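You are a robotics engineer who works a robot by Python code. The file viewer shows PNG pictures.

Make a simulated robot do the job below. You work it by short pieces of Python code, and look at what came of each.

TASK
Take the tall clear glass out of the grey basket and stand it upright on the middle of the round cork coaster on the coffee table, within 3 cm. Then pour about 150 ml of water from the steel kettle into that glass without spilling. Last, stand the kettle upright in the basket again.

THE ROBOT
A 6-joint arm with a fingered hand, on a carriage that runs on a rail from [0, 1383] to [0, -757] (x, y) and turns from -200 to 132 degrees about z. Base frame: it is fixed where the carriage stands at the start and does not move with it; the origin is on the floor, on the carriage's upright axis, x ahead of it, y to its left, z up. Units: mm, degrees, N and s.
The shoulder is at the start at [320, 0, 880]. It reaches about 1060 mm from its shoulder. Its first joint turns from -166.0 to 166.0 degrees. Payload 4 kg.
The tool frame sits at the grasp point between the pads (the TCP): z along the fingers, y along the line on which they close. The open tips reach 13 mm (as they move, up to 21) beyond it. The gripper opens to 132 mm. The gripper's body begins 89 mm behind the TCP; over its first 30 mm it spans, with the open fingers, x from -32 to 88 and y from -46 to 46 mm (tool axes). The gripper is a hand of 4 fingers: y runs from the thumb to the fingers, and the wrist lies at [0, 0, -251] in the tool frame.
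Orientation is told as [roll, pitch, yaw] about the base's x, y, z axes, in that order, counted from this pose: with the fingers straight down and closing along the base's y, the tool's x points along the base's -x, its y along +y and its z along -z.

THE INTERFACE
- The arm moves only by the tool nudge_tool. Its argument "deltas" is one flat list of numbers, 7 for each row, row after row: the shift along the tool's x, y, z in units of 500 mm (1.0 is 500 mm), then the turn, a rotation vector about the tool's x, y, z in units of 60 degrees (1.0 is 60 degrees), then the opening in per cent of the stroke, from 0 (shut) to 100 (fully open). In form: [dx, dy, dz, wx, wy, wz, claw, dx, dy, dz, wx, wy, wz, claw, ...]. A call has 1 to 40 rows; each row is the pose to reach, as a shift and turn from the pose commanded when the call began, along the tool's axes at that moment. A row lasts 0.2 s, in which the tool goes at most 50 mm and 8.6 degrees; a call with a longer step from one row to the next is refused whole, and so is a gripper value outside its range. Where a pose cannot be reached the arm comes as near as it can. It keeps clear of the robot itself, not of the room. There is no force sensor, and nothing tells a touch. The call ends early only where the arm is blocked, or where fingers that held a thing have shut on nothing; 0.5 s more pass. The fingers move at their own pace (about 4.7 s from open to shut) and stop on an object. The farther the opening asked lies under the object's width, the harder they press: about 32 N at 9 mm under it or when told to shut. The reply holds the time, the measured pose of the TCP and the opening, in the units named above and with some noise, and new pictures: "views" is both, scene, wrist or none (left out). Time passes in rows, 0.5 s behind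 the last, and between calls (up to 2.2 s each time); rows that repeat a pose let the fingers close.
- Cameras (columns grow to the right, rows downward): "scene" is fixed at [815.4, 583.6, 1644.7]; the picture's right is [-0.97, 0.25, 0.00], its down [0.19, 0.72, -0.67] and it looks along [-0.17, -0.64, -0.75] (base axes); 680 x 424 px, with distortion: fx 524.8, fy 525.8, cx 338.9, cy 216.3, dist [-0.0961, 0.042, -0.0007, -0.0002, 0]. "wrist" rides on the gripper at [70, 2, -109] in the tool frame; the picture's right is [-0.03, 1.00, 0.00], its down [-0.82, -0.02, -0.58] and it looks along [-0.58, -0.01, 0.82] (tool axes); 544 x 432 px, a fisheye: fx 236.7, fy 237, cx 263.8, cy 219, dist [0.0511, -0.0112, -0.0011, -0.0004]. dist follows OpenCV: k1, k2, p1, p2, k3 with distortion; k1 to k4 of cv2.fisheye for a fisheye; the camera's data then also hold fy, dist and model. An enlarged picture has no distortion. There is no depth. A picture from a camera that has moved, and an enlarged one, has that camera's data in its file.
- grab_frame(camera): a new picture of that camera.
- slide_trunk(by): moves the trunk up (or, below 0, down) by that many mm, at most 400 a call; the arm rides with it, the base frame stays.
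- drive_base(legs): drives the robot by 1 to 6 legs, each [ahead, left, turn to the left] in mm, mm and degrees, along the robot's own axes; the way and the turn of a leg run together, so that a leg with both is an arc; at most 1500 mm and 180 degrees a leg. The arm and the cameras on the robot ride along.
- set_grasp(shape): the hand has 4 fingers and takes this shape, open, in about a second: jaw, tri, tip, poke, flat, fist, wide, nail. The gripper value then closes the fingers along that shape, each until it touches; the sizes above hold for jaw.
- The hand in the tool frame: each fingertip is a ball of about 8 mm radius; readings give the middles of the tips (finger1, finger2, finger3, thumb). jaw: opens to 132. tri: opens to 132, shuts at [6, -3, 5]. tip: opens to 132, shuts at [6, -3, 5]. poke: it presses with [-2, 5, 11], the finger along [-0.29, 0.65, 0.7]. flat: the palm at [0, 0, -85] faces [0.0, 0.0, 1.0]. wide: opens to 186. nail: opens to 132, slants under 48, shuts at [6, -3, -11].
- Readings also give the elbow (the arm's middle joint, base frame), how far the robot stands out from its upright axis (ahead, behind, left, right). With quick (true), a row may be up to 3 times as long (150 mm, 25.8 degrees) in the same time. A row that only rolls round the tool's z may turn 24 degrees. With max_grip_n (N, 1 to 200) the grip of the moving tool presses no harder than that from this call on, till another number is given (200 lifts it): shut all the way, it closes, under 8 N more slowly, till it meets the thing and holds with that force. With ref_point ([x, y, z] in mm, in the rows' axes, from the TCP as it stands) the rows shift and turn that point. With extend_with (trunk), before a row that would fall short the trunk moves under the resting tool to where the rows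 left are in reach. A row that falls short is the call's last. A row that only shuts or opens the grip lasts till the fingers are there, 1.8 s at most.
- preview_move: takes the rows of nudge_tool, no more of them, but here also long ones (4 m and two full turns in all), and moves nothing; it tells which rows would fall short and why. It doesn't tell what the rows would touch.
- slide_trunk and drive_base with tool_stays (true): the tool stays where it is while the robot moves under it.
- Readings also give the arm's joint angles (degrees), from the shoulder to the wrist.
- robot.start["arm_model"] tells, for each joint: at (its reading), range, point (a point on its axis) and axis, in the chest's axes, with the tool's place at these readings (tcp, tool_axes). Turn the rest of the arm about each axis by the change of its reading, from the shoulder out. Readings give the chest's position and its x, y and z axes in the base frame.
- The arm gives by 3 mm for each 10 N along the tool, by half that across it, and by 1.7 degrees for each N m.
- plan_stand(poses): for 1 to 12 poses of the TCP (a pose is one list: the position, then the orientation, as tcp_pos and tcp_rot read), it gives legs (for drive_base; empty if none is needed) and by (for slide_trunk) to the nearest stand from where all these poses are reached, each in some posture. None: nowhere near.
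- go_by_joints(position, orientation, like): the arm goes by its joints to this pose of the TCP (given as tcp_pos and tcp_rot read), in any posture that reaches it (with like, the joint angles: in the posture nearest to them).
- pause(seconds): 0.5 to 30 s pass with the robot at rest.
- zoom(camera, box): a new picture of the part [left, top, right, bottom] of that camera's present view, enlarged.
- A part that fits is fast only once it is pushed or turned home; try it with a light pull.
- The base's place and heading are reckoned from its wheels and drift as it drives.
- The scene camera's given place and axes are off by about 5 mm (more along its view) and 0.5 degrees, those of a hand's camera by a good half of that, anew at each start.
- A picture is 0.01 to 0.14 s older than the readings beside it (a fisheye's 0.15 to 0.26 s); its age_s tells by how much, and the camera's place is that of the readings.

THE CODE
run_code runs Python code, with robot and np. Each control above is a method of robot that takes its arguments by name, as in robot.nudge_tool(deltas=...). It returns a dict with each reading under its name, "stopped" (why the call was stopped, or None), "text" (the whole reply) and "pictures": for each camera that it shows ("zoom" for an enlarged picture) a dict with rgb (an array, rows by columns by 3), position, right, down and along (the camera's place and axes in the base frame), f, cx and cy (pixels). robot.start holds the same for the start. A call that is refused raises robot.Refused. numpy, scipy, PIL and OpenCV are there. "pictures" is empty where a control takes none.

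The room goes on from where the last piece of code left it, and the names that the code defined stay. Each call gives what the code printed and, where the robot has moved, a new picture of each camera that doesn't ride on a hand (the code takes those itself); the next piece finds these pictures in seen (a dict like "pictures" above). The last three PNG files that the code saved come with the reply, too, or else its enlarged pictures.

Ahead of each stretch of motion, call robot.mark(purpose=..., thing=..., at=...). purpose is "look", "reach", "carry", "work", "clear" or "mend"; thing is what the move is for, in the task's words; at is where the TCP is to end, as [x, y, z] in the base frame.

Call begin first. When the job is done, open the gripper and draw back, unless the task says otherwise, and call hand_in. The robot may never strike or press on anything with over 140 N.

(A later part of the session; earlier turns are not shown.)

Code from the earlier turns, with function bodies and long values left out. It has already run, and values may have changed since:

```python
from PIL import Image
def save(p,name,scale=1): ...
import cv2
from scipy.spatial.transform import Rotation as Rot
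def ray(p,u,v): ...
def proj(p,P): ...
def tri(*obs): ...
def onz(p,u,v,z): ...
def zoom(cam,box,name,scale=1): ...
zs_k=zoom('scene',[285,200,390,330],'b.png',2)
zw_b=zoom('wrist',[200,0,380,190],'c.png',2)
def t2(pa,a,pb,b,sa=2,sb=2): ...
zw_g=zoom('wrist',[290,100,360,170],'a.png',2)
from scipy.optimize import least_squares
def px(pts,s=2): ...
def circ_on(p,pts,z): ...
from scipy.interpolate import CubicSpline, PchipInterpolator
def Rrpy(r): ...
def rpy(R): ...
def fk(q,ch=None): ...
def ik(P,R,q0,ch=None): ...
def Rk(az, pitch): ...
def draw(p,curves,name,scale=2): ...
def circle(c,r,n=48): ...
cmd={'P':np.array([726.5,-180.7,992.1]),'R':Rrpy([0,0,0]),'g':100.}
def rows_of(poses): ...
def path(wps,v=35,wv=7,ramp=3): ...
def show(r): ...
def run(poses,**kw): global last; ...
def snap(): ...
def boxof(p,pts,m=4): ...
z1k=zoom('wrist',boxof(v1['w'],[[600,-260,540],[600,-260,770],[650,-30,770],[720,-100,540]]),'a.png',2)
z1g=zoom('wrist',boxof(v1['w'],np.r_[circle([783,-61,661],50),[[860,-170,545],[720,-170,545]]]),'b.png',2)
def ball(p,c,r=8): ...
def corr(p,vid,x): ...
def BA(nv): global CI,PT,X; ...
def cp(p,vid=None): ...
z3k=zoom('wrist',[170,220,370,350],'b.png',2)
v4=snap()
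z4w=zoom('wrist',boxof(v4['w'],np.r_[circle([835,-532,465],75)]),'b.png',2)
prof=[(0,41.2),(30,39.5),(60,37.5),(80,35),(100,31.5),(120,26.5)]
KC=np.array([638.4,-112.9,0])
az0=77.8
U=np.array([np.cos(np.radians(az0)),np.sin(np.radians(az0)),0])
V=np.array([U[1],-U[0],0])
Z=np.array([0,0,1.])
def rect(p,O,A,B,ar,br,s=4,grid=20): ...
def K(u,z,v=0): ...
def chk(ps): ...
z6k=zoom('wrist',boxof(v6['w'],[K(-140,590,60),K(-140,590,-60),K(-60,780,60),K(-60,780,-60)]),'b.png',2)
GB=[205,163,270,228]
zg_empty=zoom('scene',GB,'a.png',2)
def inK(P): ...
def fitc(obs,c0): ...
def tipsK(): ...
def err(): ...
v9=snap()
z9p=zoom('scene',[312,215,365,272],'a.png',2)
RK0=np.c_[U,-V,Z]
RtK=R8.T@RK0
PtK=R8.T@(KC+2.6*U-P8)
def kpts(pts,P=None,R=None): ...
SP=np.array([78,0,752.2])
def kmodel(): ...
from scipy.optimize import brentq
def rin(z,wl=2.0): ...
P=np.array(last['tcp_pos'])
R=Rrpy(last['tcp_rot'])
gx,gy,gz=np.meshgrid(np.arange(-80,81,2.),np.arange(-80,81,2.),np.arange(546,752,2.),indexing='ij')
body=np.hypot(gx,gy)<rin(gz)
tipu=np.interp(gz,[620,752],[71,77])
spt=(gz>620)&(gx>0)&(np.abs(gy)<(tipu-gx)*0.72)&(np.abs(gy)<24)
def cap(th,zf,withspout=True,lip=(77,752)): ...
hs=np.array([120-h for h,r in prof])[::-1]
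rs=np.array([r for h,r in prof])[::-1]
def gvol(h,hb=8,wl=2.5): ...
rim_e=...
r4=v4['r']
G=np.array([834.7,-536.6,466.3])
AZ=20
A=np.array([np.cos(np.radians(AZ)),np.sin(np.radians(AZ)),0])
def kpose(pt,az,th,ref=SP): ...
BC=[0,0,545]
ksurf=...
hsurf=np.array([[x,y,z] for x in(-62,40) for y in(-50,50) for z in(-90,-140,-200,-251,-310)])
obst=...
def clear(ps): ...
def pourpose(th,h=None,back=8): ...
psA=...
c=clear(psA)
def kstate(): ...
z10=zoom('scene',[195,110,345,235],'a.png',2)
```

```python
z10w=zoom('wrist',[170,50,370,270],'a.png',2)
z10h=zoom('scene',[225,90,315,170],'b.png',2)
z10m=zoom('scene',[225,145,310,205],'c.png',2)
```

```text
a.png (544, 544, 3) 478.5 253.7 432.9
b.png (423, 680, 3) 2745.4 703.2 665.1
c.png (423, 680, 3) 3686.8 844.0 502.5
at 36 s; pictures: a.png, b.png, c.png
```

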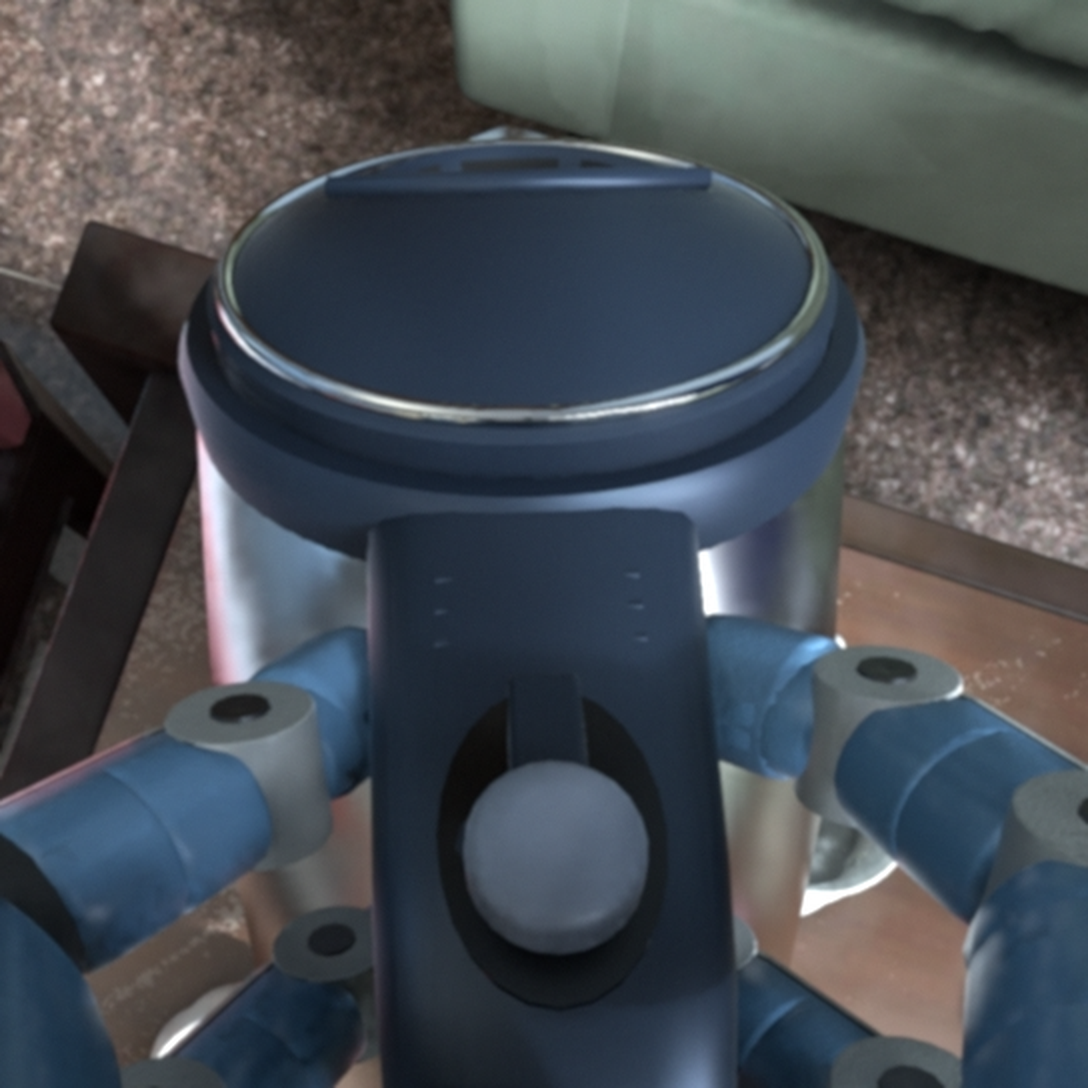

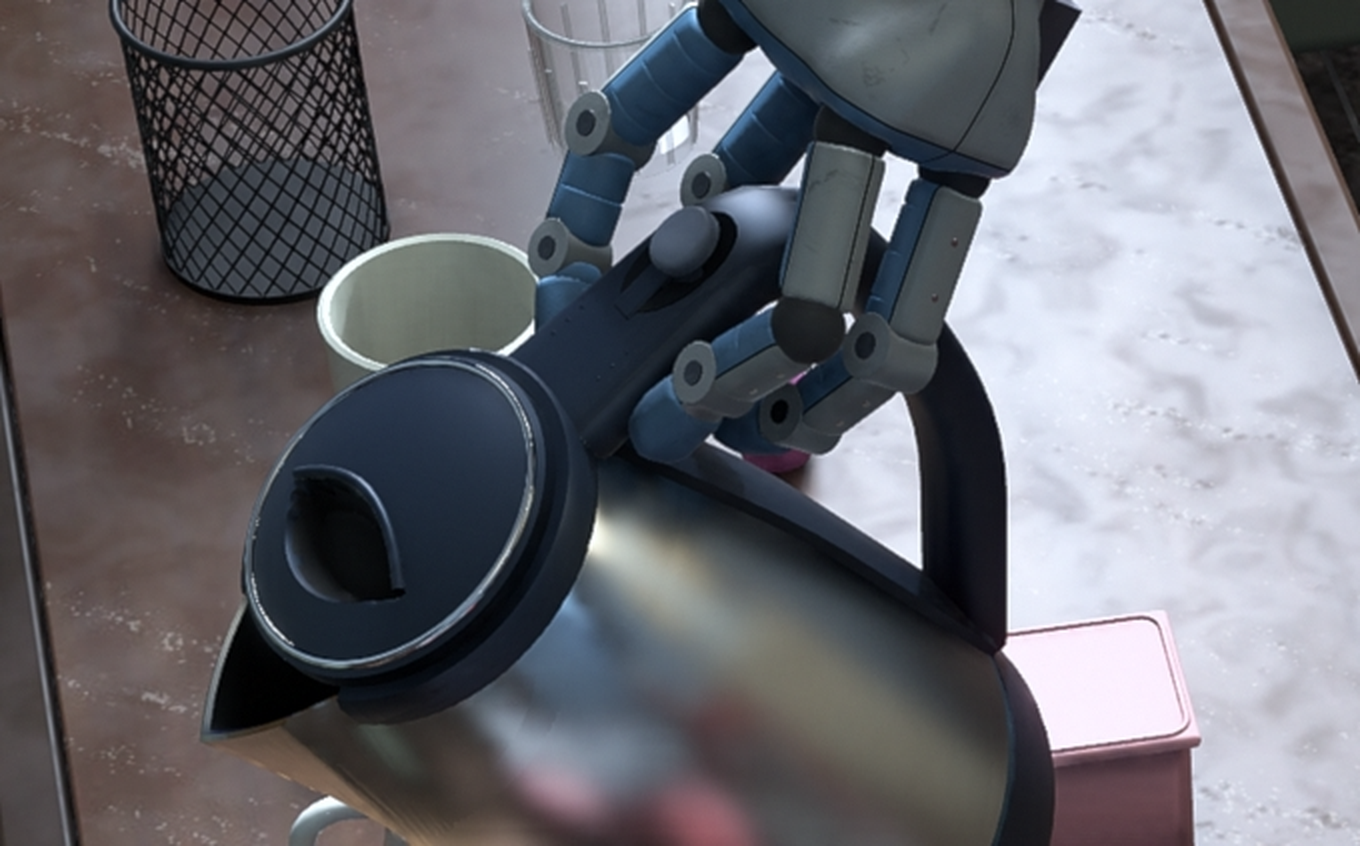

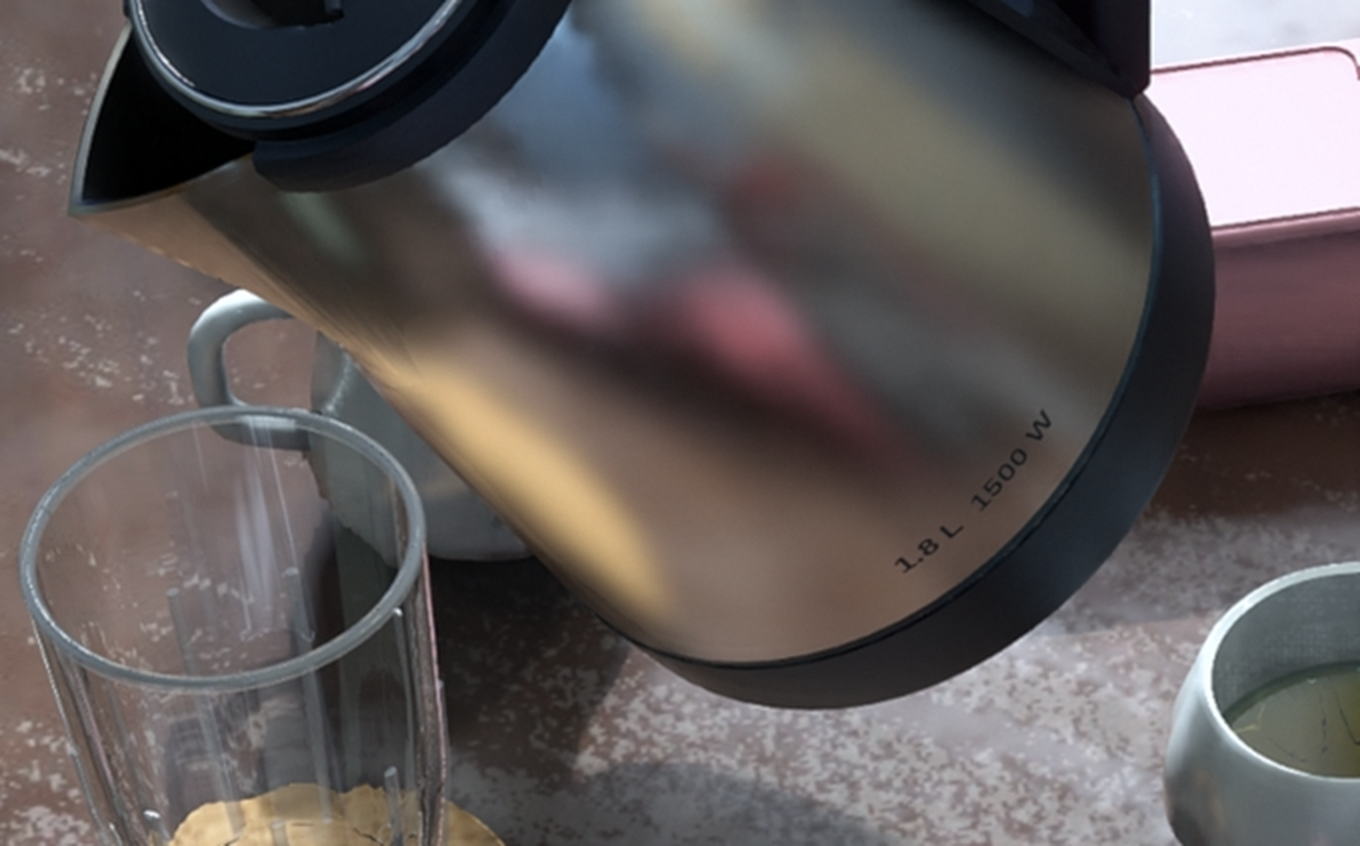

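```python
KN=[-105,0,751.4]
def fitk(pobs,cobs,r=None,RtK0=None,PtK0=None):
    r=r or last;P=np.array(r['tcp_pos']);R=Rrpy(r['tcp_rot']);piv=np.array([-62,0,737.])
    Ra=RtK if RtK0 is None else RtK0;Pa=PtK if PtK0 is None else PtK0
    pr=[(ray(p,*px(uv)),np.array(k,float)) for p,uv,k in pobs]
    cr=[([ray(p,*q) for q in px(uv)],circle([0,0,z],rr,720)) for p,uv,z,rr in cobs]
    def T(x):
        Rn=Ra@Rot.from_rotvec(np.radians(x[3:])).as_matrix();return Rn,Pa+Ra@piv-Rn@piv+x[:3]
    def f(x):
        Rn,Pn=T(x);o=[]
        for (c,d),k in pr: o+=list(np.cross(R@(Rn@k+Pn)+P-c,d))
        for rs_,C in cr:
            Q=(C@Rn.T+Pn)@R.T+P
            for c,d in rs_: o.append(np.linalg.norm(np.cross(Q-c,d),axis=1).min())
        return np.array(o)
    o=least_squares(f,np.zeros(6),diff_step=1e-3,x_scale=1.);print('fit',o.x.round(1),'rms',o.fun.std().round(2));return T(o.x)
RtK1,PtK1=RtK.copy(),PtK.copy()
sH,sM,wW=cp(z10h,'s'),cp(z10m,'s'),cp(z10w)
RtK,PtK=fitk([(sH,(201,741),SP),(sH,(681,239),KN),(wW,(556,853),KN),(wW,(636,606),[-67.7,-11,749.3]),(wW,(440,611),[-67.7,11,749.3]),(wW,(505,127),SP)],
  [(sM,[(650,651),(740,665),(850,645),(960,590),(1060,492),(1130,365),(1156,220),(1140,120)],573.7,80.9)])
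kstate();print('tips in kettle frame',((np.array(last['fingertips'])-PtK)@RtK).round(1))
print('before',((np.array(v9['r']['fingertips'])-PtK1)@RtK1).round(1))
obst['mug']=([773,-677],45,539)
clear([(np.array(last['tcp_pos']),Rrpy(last['tcp_rot']),0)])
draw(cp(z10,'s'),kmodel(),'a.png')
RK=Rrpy(last['tcp_rot'])@RtK;OK=kpts([0,0,0])[0];print('view dir in K',RK.T@ray(sH,450,200)[1]);RK10,OK10=RK,OK
Image.fromarray(rect(sH,OK+14*RK[:,1],RK[:,0],RK[:,2],(-160,-20),(550,770),s=5,grid=10)).save('b.png')
```

```text
fit [  0.4   1.7   0.3  -1.4 -18.4   0.3] rms 0.53
tilt 31.38 spout-G [ 15.5   4.5 216.8]
tips in kettle frame [[-65.3 -22.9 736.4]
 [-85.5   1.9 705.6]
 [-80.3  10.7 704.1]
 [-64.2  24.4 736.6]]
before [[-62.7 -24.6 737.1]
 [-66.5 -21.8 699.9]
 [-67.3  19.8 699.4]
 [-64.5  23.  735.9]]
{'glass': (np.float64(5.1), 0), 'mug': (np.float64(0.0), 0), 'bowl': (np.float64(41.0), 0), 'box': (np.float64(66.4), 0), 'mug2': (np.float64(153.4), 0), 'table': (np.float64(45.7), 0), 'basket': (np.float64(233.5), 0)}
view dir in K [-0.0025561  -0.68265563 -0.73073576]
at 36 s; pictures: a.png, b.png
```

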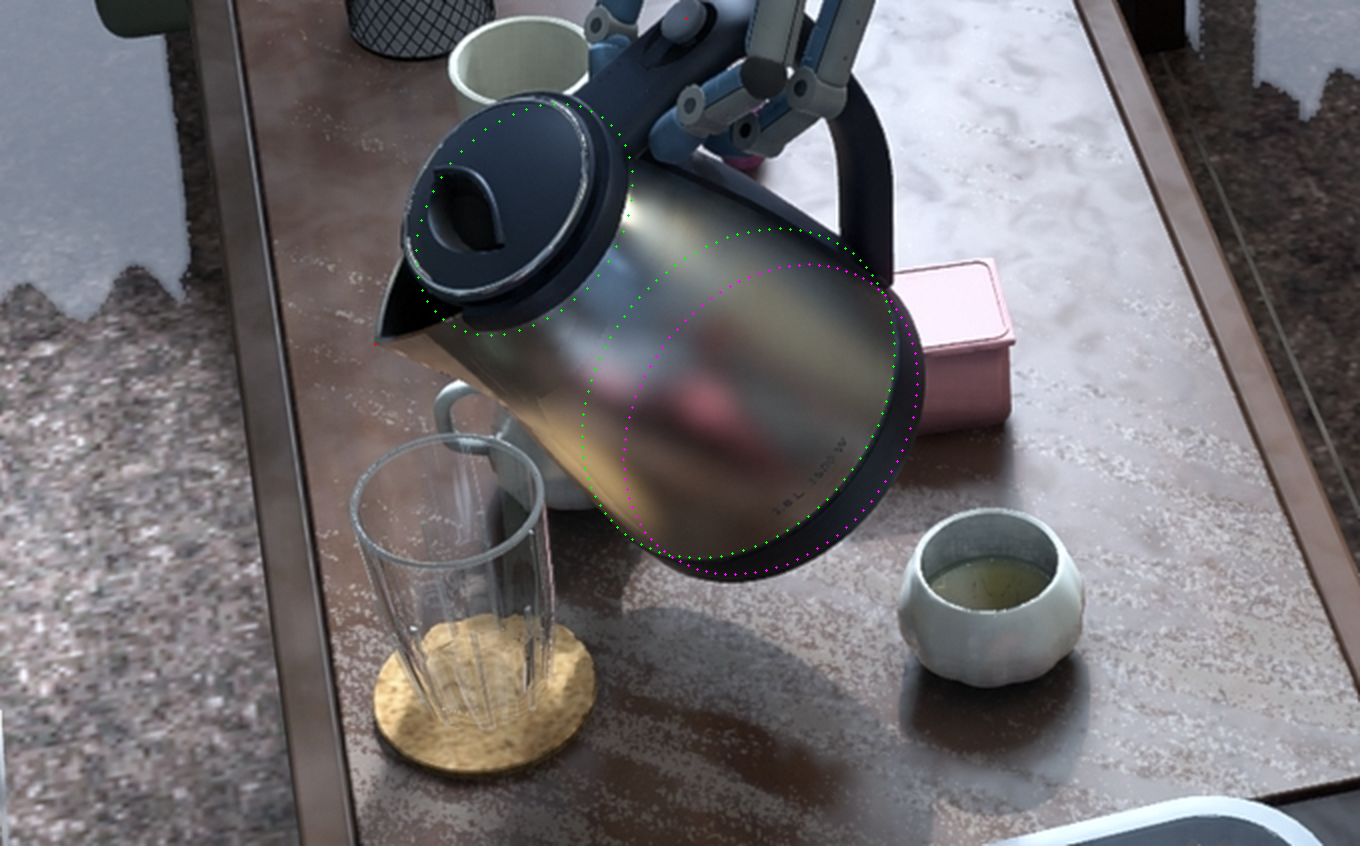

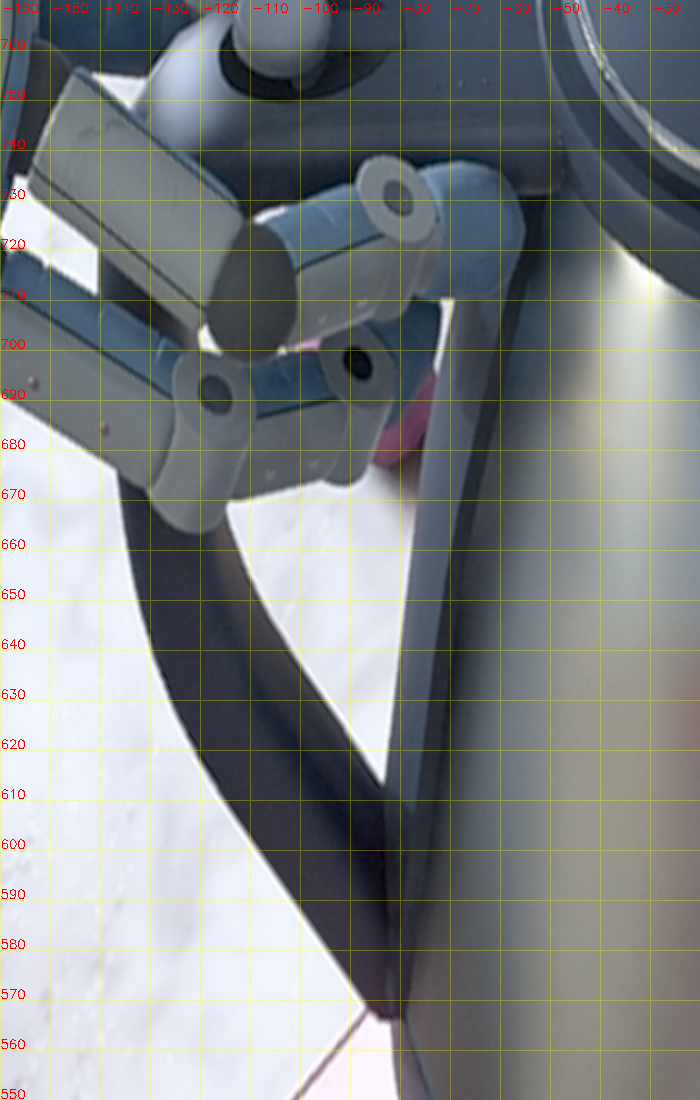

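```python
RtK2,PtK2=RtK.copy(),PtK.copy()
piv=np.array([-64.7,0,736.5])
def swung(d):
    Rn=RtK2@Rot.from_euler('y',d,degrees=True).as_matrix();return Rn,PtK2+RtK2@piv-Rn@piv
RtK,PtK=swung(12)
L=np.array([-A[1],A[0],0])
w1=(cmd['P']-22*A+14*L+[0,0,70],Rk(AZ,48),0)
psB=path([w1,kpose([675,-450,655],36,18,BC),kpose([655,-280,662],60,4,BC),kpose([638.4,-112.9,628],az0,0,BC)],v=27,wv=4,ramp=4)
print(len(psB));chk(psB)
res=[]
for p in psB:
    pit=np.degrees(np.arcsin(-p[1][2,2]));RtK,PtK=swung(np.clip(50.8-pit,0,12))
    Q=kpts(ksurf,p[0],p[1]);import io,contextlib
    with contextlib.redirect_stdout(io.StringIO()): c=clear([p])
    res.append([pit]+[c[k][0] for k in('glass','mug','bowl','basket')])
res=np.array(res);print(res.round(0).T)
assert res[:,1].min()>4 and res[5:,1:].min()>12
robot.mark(purpose='mend',thing='steel kettle',at=[float(x) for x in psB[-1][0]])
run(psB);v11=snap();err()
z11w=zoom('wrist',[170,50,370,270],'b.png',2)
z11s=zoom('scene',[285,165,390,305],'a.png',2);draw(cp(z11s,'s'),kmodel(),'a.png')
z11m=zoom('scene',[205,140,345,260],'c.png',2)
```

```text
27
min [ 60.  41.  76.  43.  63. -74.   0.] max [ 75.  50. 116.  58. 104. -23.   0.] step [2.  1.9 3.1 1.9 3.6 3.3 0. ]
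[[ 51.  50.  50.  49.  48.  44.  41.  38.  35.  32.  28.  25.  23.  21.
   19.  17.  16.  14.  12.  11.  10.   9.   9.   8.   8.   8.   7.]
 [  8.  16.  28.  41.  57.  63.  68.  72.  71.  72.  78.  86.  98. 113.
  130. 148. 167. 186. 207. 231. 255. 278. 287. 282. 276. 273. 271.]
 [  0.   3.  15.  34.  58.  71.  87. 102. 120. 138. 156. 174. 191. 210.
  229. 249. 270. 293. 316. 342. 344. 338. 327. 320. 316. 314. 313.]
 [ 43.  50.  60.  75.  91.  98. 105. 113. 127. 141. 152. 160. 164. 167.
  169. 173. 180. 190. 204. 221. 237. 255. 274. 278. 274. 271. 269.]
 [234. 234. 233. 233. 230. 222. 210. 193. 170. 146. 123. 101.  81.  62.
   46.  37.  38.  42.  48.  49.  46.  41.  39.  35.  30.  27.  26.]]
{'stopped': None, 'time': 41.4, 'tcp_pos': [620.0, -182.0, 801.7], 'tcp_rot': [-9.2, 81.8, -111.6], 'gripper_width': 30.4, 'fingertips': [[18.1, 24.9, 3.4], [-18.2, 1.4, -4.4], [-17.8, -7.5, -2.1], [17.7, -22.4, 4.4]], 'joint angles': [59.8, 41.7, 0.0, 116.0, 42.6, 98.5, -73.7], 'chest position': [319.5, -0.1, 879.5]}
pos err (tool) [-0.6 -1.1 -0.4] rot err [-0.14 -0.67  0.16]
b.png (544, 544, 3) 478.5 253.7 432.9
a.png (423, 680, 3) 1585.2 344.1 154.9
c.png (423, 680, 3) 1842.0 566.0 269.2
at 41 s; pictures: scene, b.png, a.png, c.png
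```

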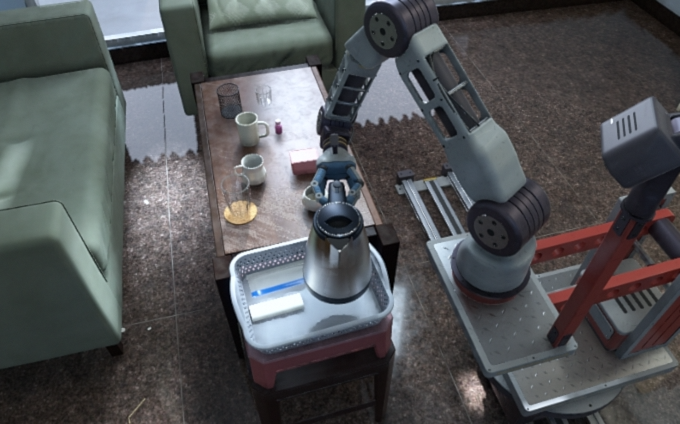

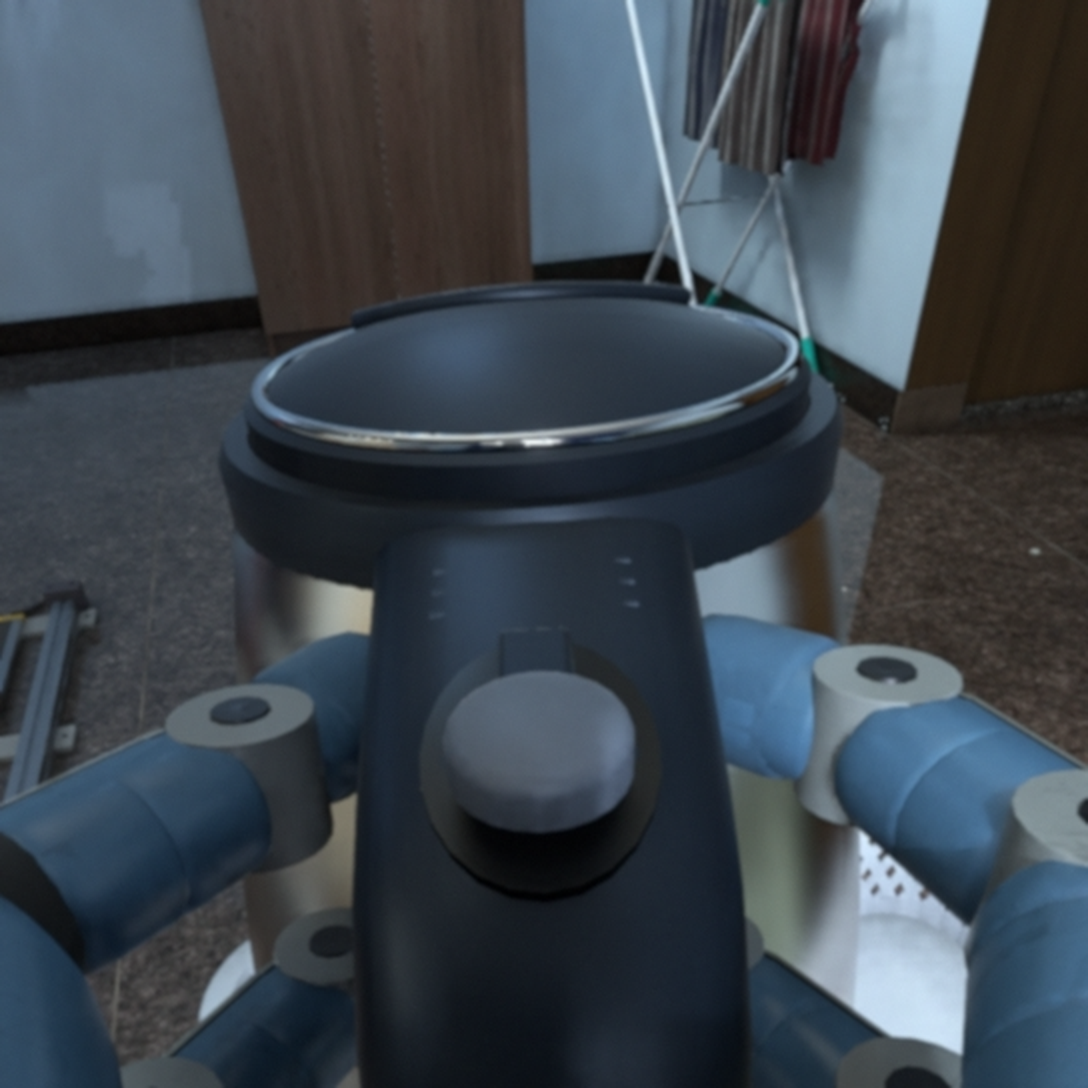

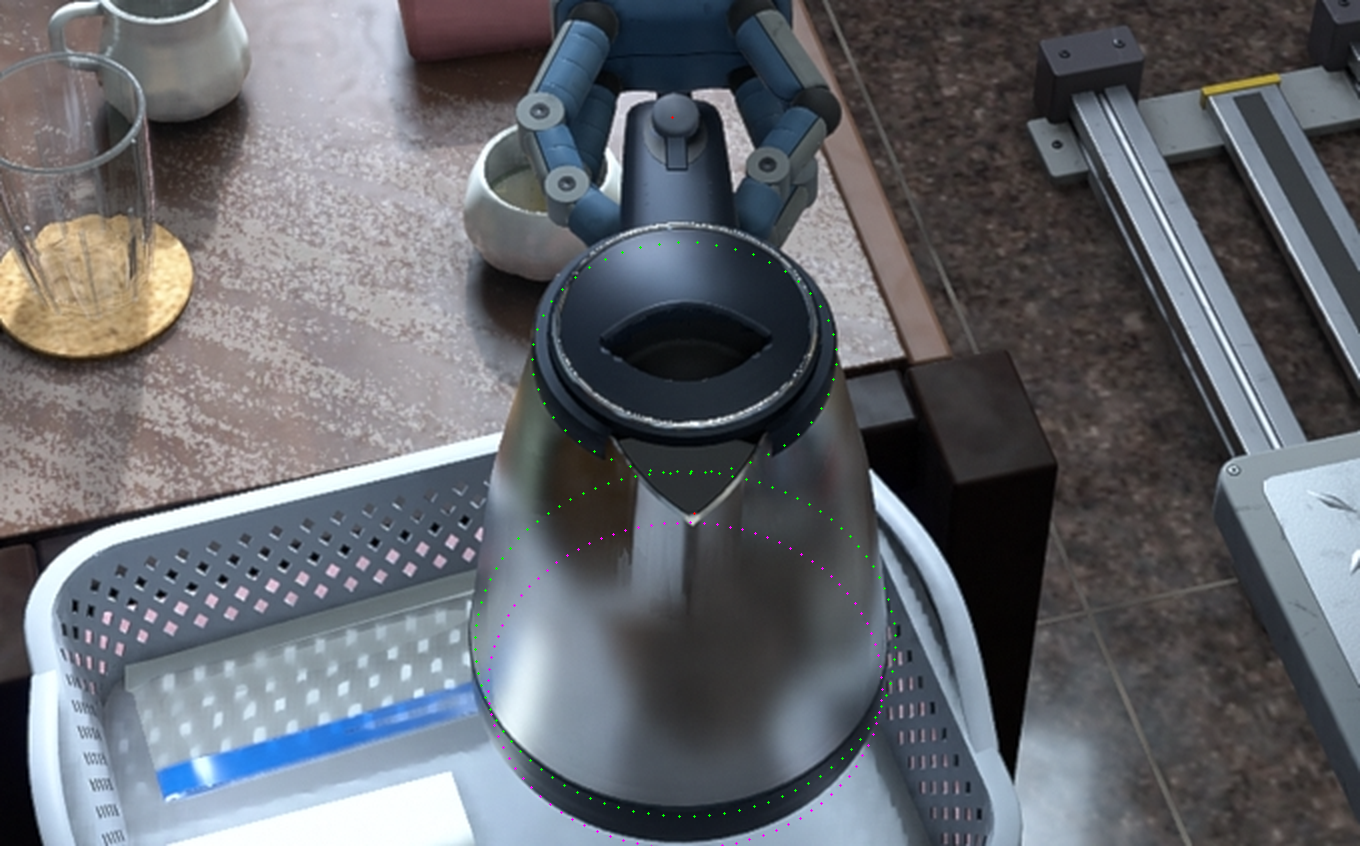

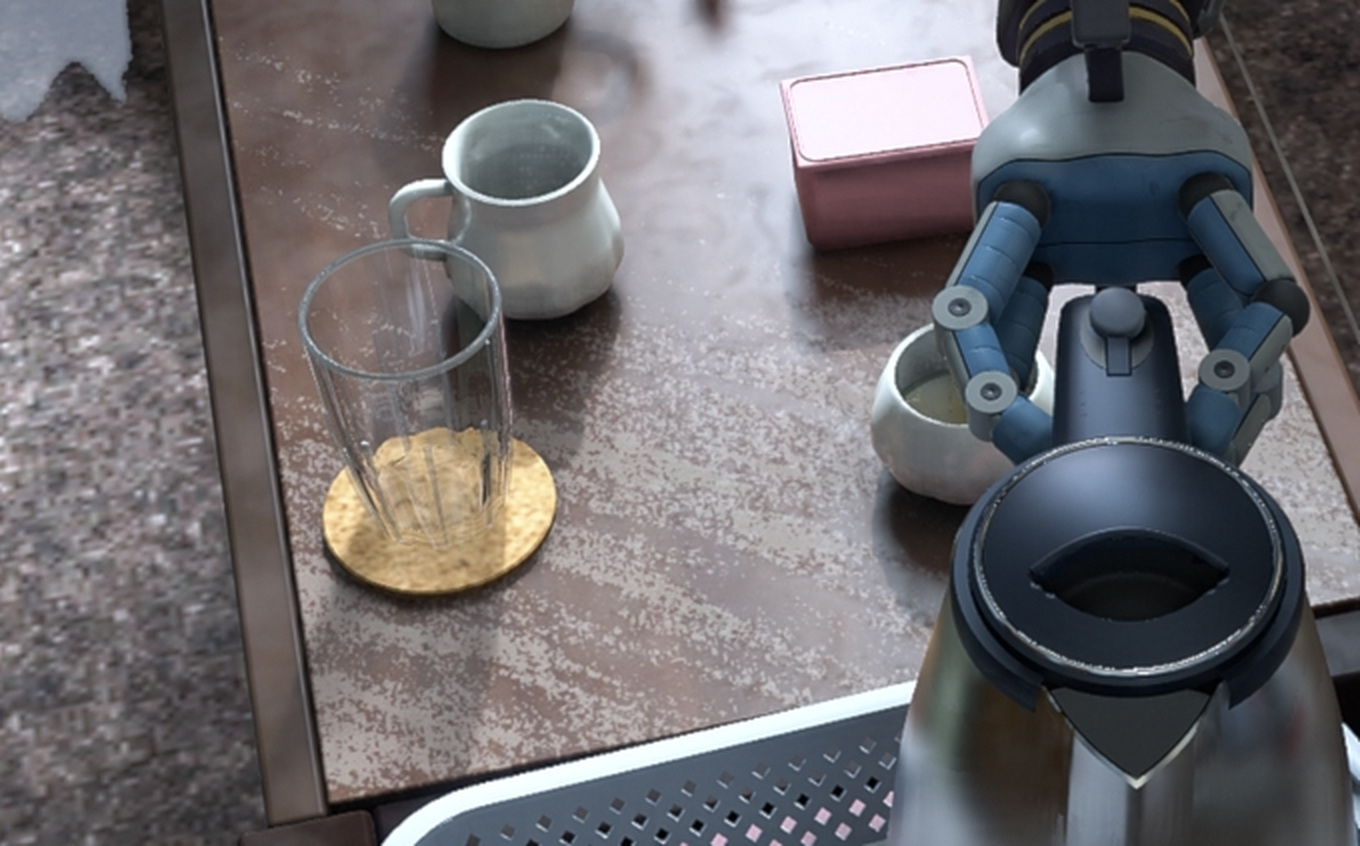

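```python
sS,wW=cp(z11s,'s'),cp(z11w)
RtK,PtK=fitk([(sS,(692,525),SP),(sS,(675,113),KN),(wW,(539,733),KN),(wW,(628,582),[-67.7,-11,749.3]),(wW,(436,594),[-67.7,11,749.3])],
  [(sS,[(469,630),(490,708),(560,777),(680,806),(790,777),(860,715),(888,640)],573.7,80.9)])
kstate();print('tips in kettle frame',((np.array(last['fingertips'])-PtK)@RtK).round(1),'base',kpts(BC))
ps=path([kpose([637,-113,585],az0,-0.3,BC),kpose([637,-113,556],az0,-0.3,BC),kpose([637,-113,544.3],az0,0,BC)],v=13,wv=2,ramp=3)
print(len(ps));clear(ps)
robot.mark(purpose='mend',thing='steel kettle',at=[float(x) for x in ps[-1][0]])
run(ps);v12=snap();err();print('base',kpts(BC))
z12s=zoom('scene',[285,200,390,330],'a.png',2);draw(cp(z12s,'s'),kmodel(),'a.png')
```

```text
fit [ 0.   0.6 -0.6 -0.6  2.7 -0.1] rms 0.46
tilt 3.39 spout-G [-179.6  499.7  360.1]
tips in kettle frame [[-64.6 -22.3 735.8]
 [-75.4   2.2 701. ]
 [-73.1  11.1 701.5]
 [-63.7  24.9 736.7]] base [[ 637.20109923 -125.12482609  624.16651691]]
10
{'glass': (np.float64(216.2), 9), 'mug': (np.float64(247.7), 9), 'bowl': (np.float64(174.8), 9), 'box': (np.float64(229.1), 9), 'mug2': (np.float64(365.6), 9), 'table': (np.float64(83.3), 9), 'basket': (np.float64(13.2), 7)}
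{'stopped': None, 'time': 43.9, 'tcp_pos': [618.3, -180.6, 718.5], 'tcp_rot': [-19.4, 85.0, -121.4], 'gripper_width': 30.4, 'fingertips': [[18.1, 24.9, 3.4], [-17.6, 3.0, -4.9], [-17.8, -7.5, -2.1], [17.7, -22.4, 4.4]], 'joint angles': [59.9, 54.1, 0.0, 112.8, 42.1, 95.1, -79.6], 'chest position': [319.4, -0.0, 879.5]}
pos err (tool) [ 0.3 -0.9 -0.5] rot err [ 0.03  0.02 -0.11]
base [[ 636.28381855 -113.27197793  544.74062456]]
a.png (423, 680, 3) 1703.4 344.6 52.7
at 44 s; pictures: scene, w.png, a.png
```

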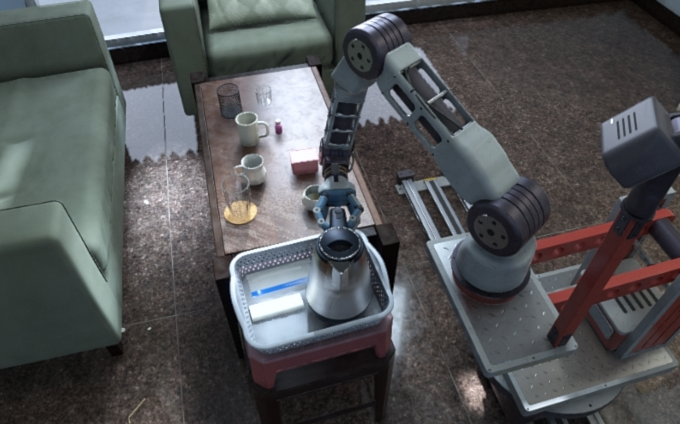

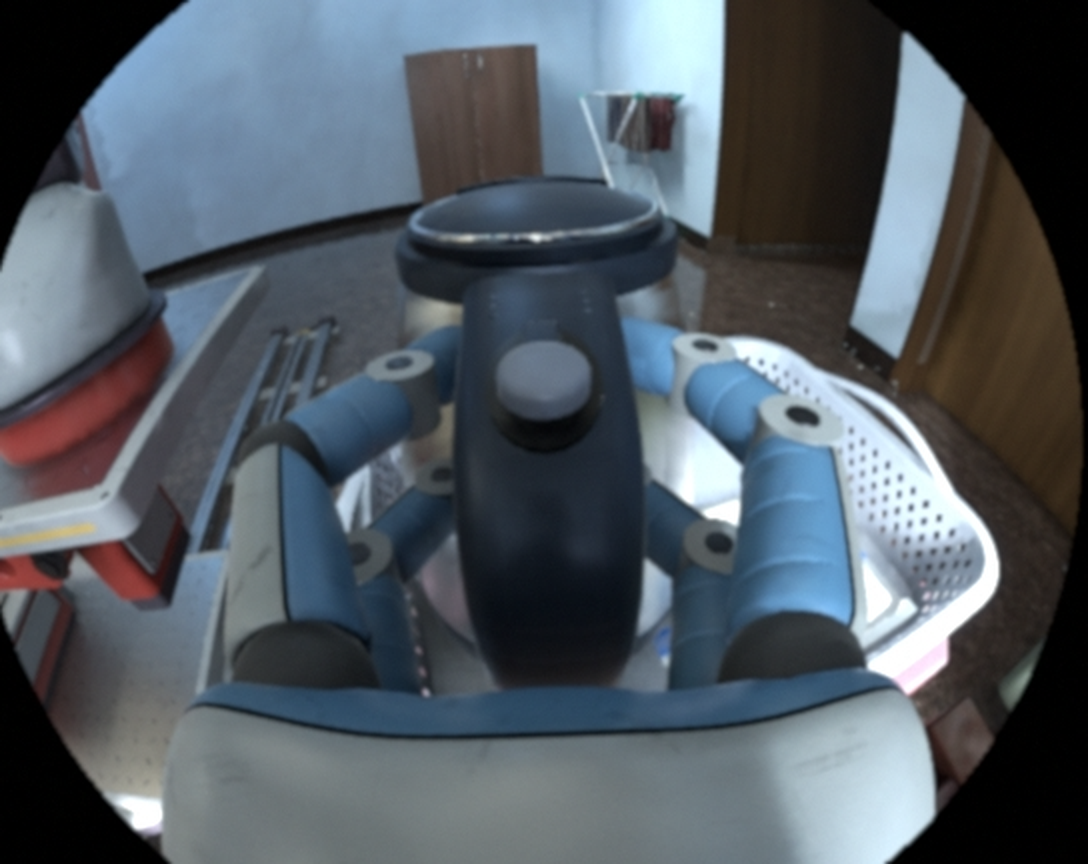

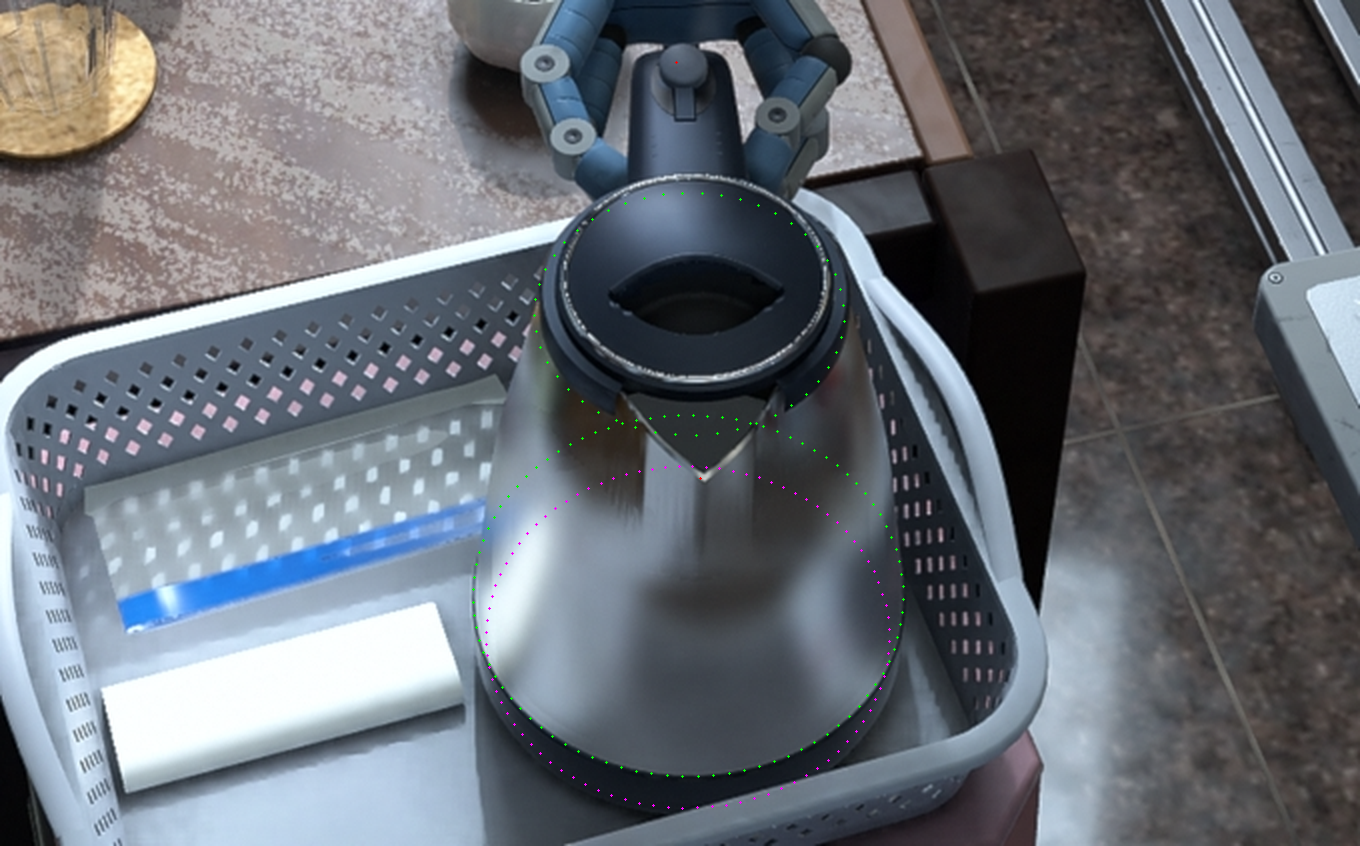

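```python
from scipy.ndimage import map_coordinates, gaussian_filter
def refine(p,pts,rad=4):
    im=gaussian_filter(np.asarray(p['rgb']).astype(float),(0.6,0.6,0));pts=px(pts);tg=np.gradient(pts,axis=0);tg/=np.linalg.norm(tg,axis=1)[:,None];out=[]
    for q,t in zip(pts,tg):
        n=np.array([-t[1],t[0]]);s=np.arange(-rad,rad+.01,.1);pr=0
        for k in range(-4,5):
            Q=q+k*t+s[:,None]*n;pr=pr+np.stack([map_coordinates(im[...,c],[Q[:,1],Q[:,0]],order=3) for c in range(3)],1)
        g=np.linalg.norm(np.gradient(pr,axis=0),axis=1);out.append(q+s[g.argmax()]*n)
    return np.array(out)
sil=[(cp(z1k,1),RK0,KC,[(670,420),(700,443),(760,490),(810,540),(850,590),(885,640)]),(cp(z1k,1),RK0,KC,[(670,520),(700,548),(745,590),(775,635),(800,680),(820,718)]),
 (sH,RK10,OK10,[(955,333),(975,365),(995,410),(1004,460),(1006,520),(1006,570)]),(sH,RK10,OK10,[(911,410),(917,440),(921,480),(921,510),(922,550)]),
 (cp(z6k,4),RK0,KC,[(480,660),(495,740),(502,790),(505,830),(512,885)]),(cp(z6k,4),RK0,KC,[(664,670),(652,760),(647,800),(641,840),(636,885)]),
 (cp(z3k,2),RK0,KC,[(770,470),(790,520),(797,570)]),(cp(z3k,2),RK0,KC,[(690,495),(703,540),(711,575)])]
rays=[];lab=[]
for i,(p,Rk_,Ok_,pts) in enumerate(sil):
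    for q in refine(p,pts):
        o,d=ray(p,*q);o=Rk_.T@(o-Ok_);d=Rk_.T@d
        t0=(np.array([-128,0,665])-o)@d if i in(4,5) else -o[1]/d[1]
        rays.append(o+np.outer(t0+np.linspace(-70,70,400),d));lab.append(i)
rays=np.array(rays);zc=np.array([570,600,630,660,690,720.])
def hs_(x,Q,rho):
    f=CubicSpline(zc,x[:6]);z=np.clip(Q[...,2],560,728);sl=f(z,1);n=(Q[...,0]-f(z))/np.sqrt(1+sl**2)
    t=x[6]+x[7]*(z-650)/50;w_=x[8]+x[9]*(z-650)/50
    a=np.abs(n)-t+rho;b=np.abs(Q[...,1])-w_+rho
    return np.hypot(np.maximum(a,0),np.maximum(b,0))+np.minimum(np.maximum(a,b),0)-rho+np.abs(Q[...,2]-z)
for rho in (2,4,6):
    o=least_squares(lambda x:hs_(x,rays,rho).min(1),[-80,-100,-118,-127,-131,-130,7,0,14,0]);print(rho,o.x.round(1),o.fun.std().round(2),[o.fun[np.array(lab)==i].mean().round(1) for i in range(8)])
    if rho==4: HX=o.x
hf=CubicSpline(zc,HX[:6])
for z in range(620,711,10):print(z,hf(z).round(1),np.degrees(np.arctan(hf(z,1))).round(0))
```

```text
2 [ -83.5 -101.3 -118.7 -127.2 -132.6 -132.     7.3   -0.5   13.3    1.4] 0.97 [np.float64(-1.2), np.float64(0.9), np.float64(0.3), np.float64(-0.4), np.float64(0.3), np.float64(0.3), np.float64(0.0), np.float64(-0.8)]
4 [ -82.6 -101.3 -118.6 -127.1 -132.  -133.3    7.6   -0.8   13.9    1.4] 0.96 [np.float64(-1.0), np.float64(1.0), np.float64(0.4), np.float64(-0.4), np.float64(0.0), np.float64(0.1), np.float64(0.6), np.float64(-0.9)]
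6 [ -83.  -101.3 -118.6 -126.9 -132.1 -132.8    8.2   -0.7   14.2    1.2] 0.96 [np.float64(-0.9), np.float64(1.1), np.float64(0.3), np.float64(-0.4), np.float64(-0.0), np.float64(0.0), np.float64(0.6), np.float64(-1.0)]
620 -113.7 -29.0
630 -118.6 -23.0
640 -122.3 -17.0
650 -125.0 -13.0
660 -127.1 -11.0
670 -129.0 -10.0
680 -130.7 -9.0
690 -132.0 -7.0
700 -132.9 -4.0
710 -133.4 -1.0
at 44 s; pictures: none, as the robot has not moved
```

```python
def kshift(z,name=None):
    a=np.asarray(zs_k['rgb']).astype('uint8');b=np.asarray(z['rgb']).astype('uint8');out=[]
    up=lambda im:cv2.resize(im,None,fx=4,fy=4,interpolation=cv2.INTER_CUBIC)
    a,b=up(a),up(b)
    for (u,v),h,zz in [((693,462),44,752),((669,80),50,751),((685,295),150,762)]:
        U4,V4=2*u,2*v;T=a[V4-h:V4+h,U4-h:U4+h];m=min(90,V4-h);S=b[V4-h-m:V4+h+m,U4-h-m:U4+h+m]
        r=cv2.matchTemplate(S,T,cv2.TM_CCOEFF_NORMED);_,mx,_,l=cv2.minMaxLoc(r);du,dv=(l[0]-m)/4,(l[1]-m)/4
        o,d=ray(cp(zs_k,'s'),u/2,v/2);o2,d2=ray(cp(zs_k,'s'),u/2+du,v/2+dv)
        D=d2*(zz-o[2])/d2[2]-d*(zz-o[2])/d[2];out.append(D);print('shift u,v',(D@U).round(2),(D@V).round(2),round(mx,2))
    return out
sh=kshift(z12s);KC1=KC+sh[2]
def grasp2(KCx,az):
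    Ux=np.array([np.cos(np.radians(az)),np.sin(np.radians(az)),0]);lo_=np.array([hf(642)-5.7,642]);up_=np.array([hf(677)+10.6,677])
    pit=np.degrees(np.arctan2(up_[0]-lo_[0],up_[1]-lo_[1]));R=Rk(az,pit);m=(lo_+up_)/2
    return KCx+m[0]*Ux+m[1]*Z-4.5*R[:,2],R,pit
az1=az0-np.degrees((sh[0]-sh[1])@V/180);Pg2,Rg2,pit=grasp2(KC1,az1);print(az1,Pg2,pit)
robot.mark(purpose='mend',thing='steel kettle',at=[float(x) for x in Pg2])
run([(cmd['P'],cmd['R'],48)]);print(tipsK())
assert np.abs(np.array(last['fingertips'])[:,1]).min()>27
ps=path([((cmd['P']+Pg2)/2-10*U+6*Z,Rk(az1,10),46),(Pg2,Rg2,42)],v=15,wv=3,ramp=2);chk(ps)
run(ps);v13=snap();err()
z13s=zoom('scene',[285,200,390,330],'a.png',2);sh=kshift(z13s)
z13w=zoom('wrist',[150,40,390,300],'b.png',2);print(tipsK())
```

```text
shift u,v 0.16 -3.55 0.98
shift u,v 1.18 -4.94 0.81
shift u,v 0.17 -3.82 0.94
77.35741568034618 [ 606.58383512 -237.26680661  660.62321143] 14.45399377617229
{'stopped': None, 'time': 45.6, 'tcp_pos': [618.9, -179.4, 717.7], 'tcp_rot': [-19.4, 85.1, -121.6], 'gripper_width': 63.1, 'fingertips': [[18.5, 40.0, 4.3], [-18.0, 40.2, 4.7], [-18.1, -39.7, 5.6], [17.7, -38.2, 4.9]], 'joint angles': [59.8, 54.2, 0.0, 112.8, 42.1, 95.1, -79.6], 'chest position': [319.3, -0.0, 879.6]}
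[[-63.4  35.5 734.7]
 [-65.9  34.7 698.2]
 [-65.  -45.2 700.3]
 [-62.8 -42.7 736. ]]
min [ 60.  54. 105.  37.  89. -79.   0.] max [ 64.  58. 112.  42.  95. -79.   0.] step [0.9 0.9 1.5 0.9 1.4 0.2 0. ]
{'stopped': None, 'time': 47.6, 'tcp_pos': [606.7, -237.4, 660.8], 'tcp_rot': [-0.6, 75.6, -103.0], 'gripper_width': 56.2, 'fingertips': [[17.6, 35.5, 5.1], [-18.8, 36.2, 4.5], [-18.2, -36.0, 5.3], [18.2, -35.2, 4.6]], 'joint angles': [63.8, 58.1, 0.0, 104.8, 37.3, 89.1, -79.2], 'chest position': [319.3, -0.0, 879.6]}
pos err (tool) [ 0.1  0.1 -0.1] rot err [0.25 0.05 0.09]
a.png (423, 680, 3) 1703.4 344.6 52.7
shift u,v 4.91 -3.49 0.96
shift u,v 5.32 -0.67 0.95
shift u,v 4.98 -2.11 0.96
b.png (544, 544, 3) 386.9 255.2 394.2
[[-119.2   30.9  676.5]
 [-128.8   31.5  641.4]
 [-127.6  -40.7  641.9]
 [-119.3  -39.8  677.4]]
at 48 s; pictures: scene, w.png, a.png, b.png
```

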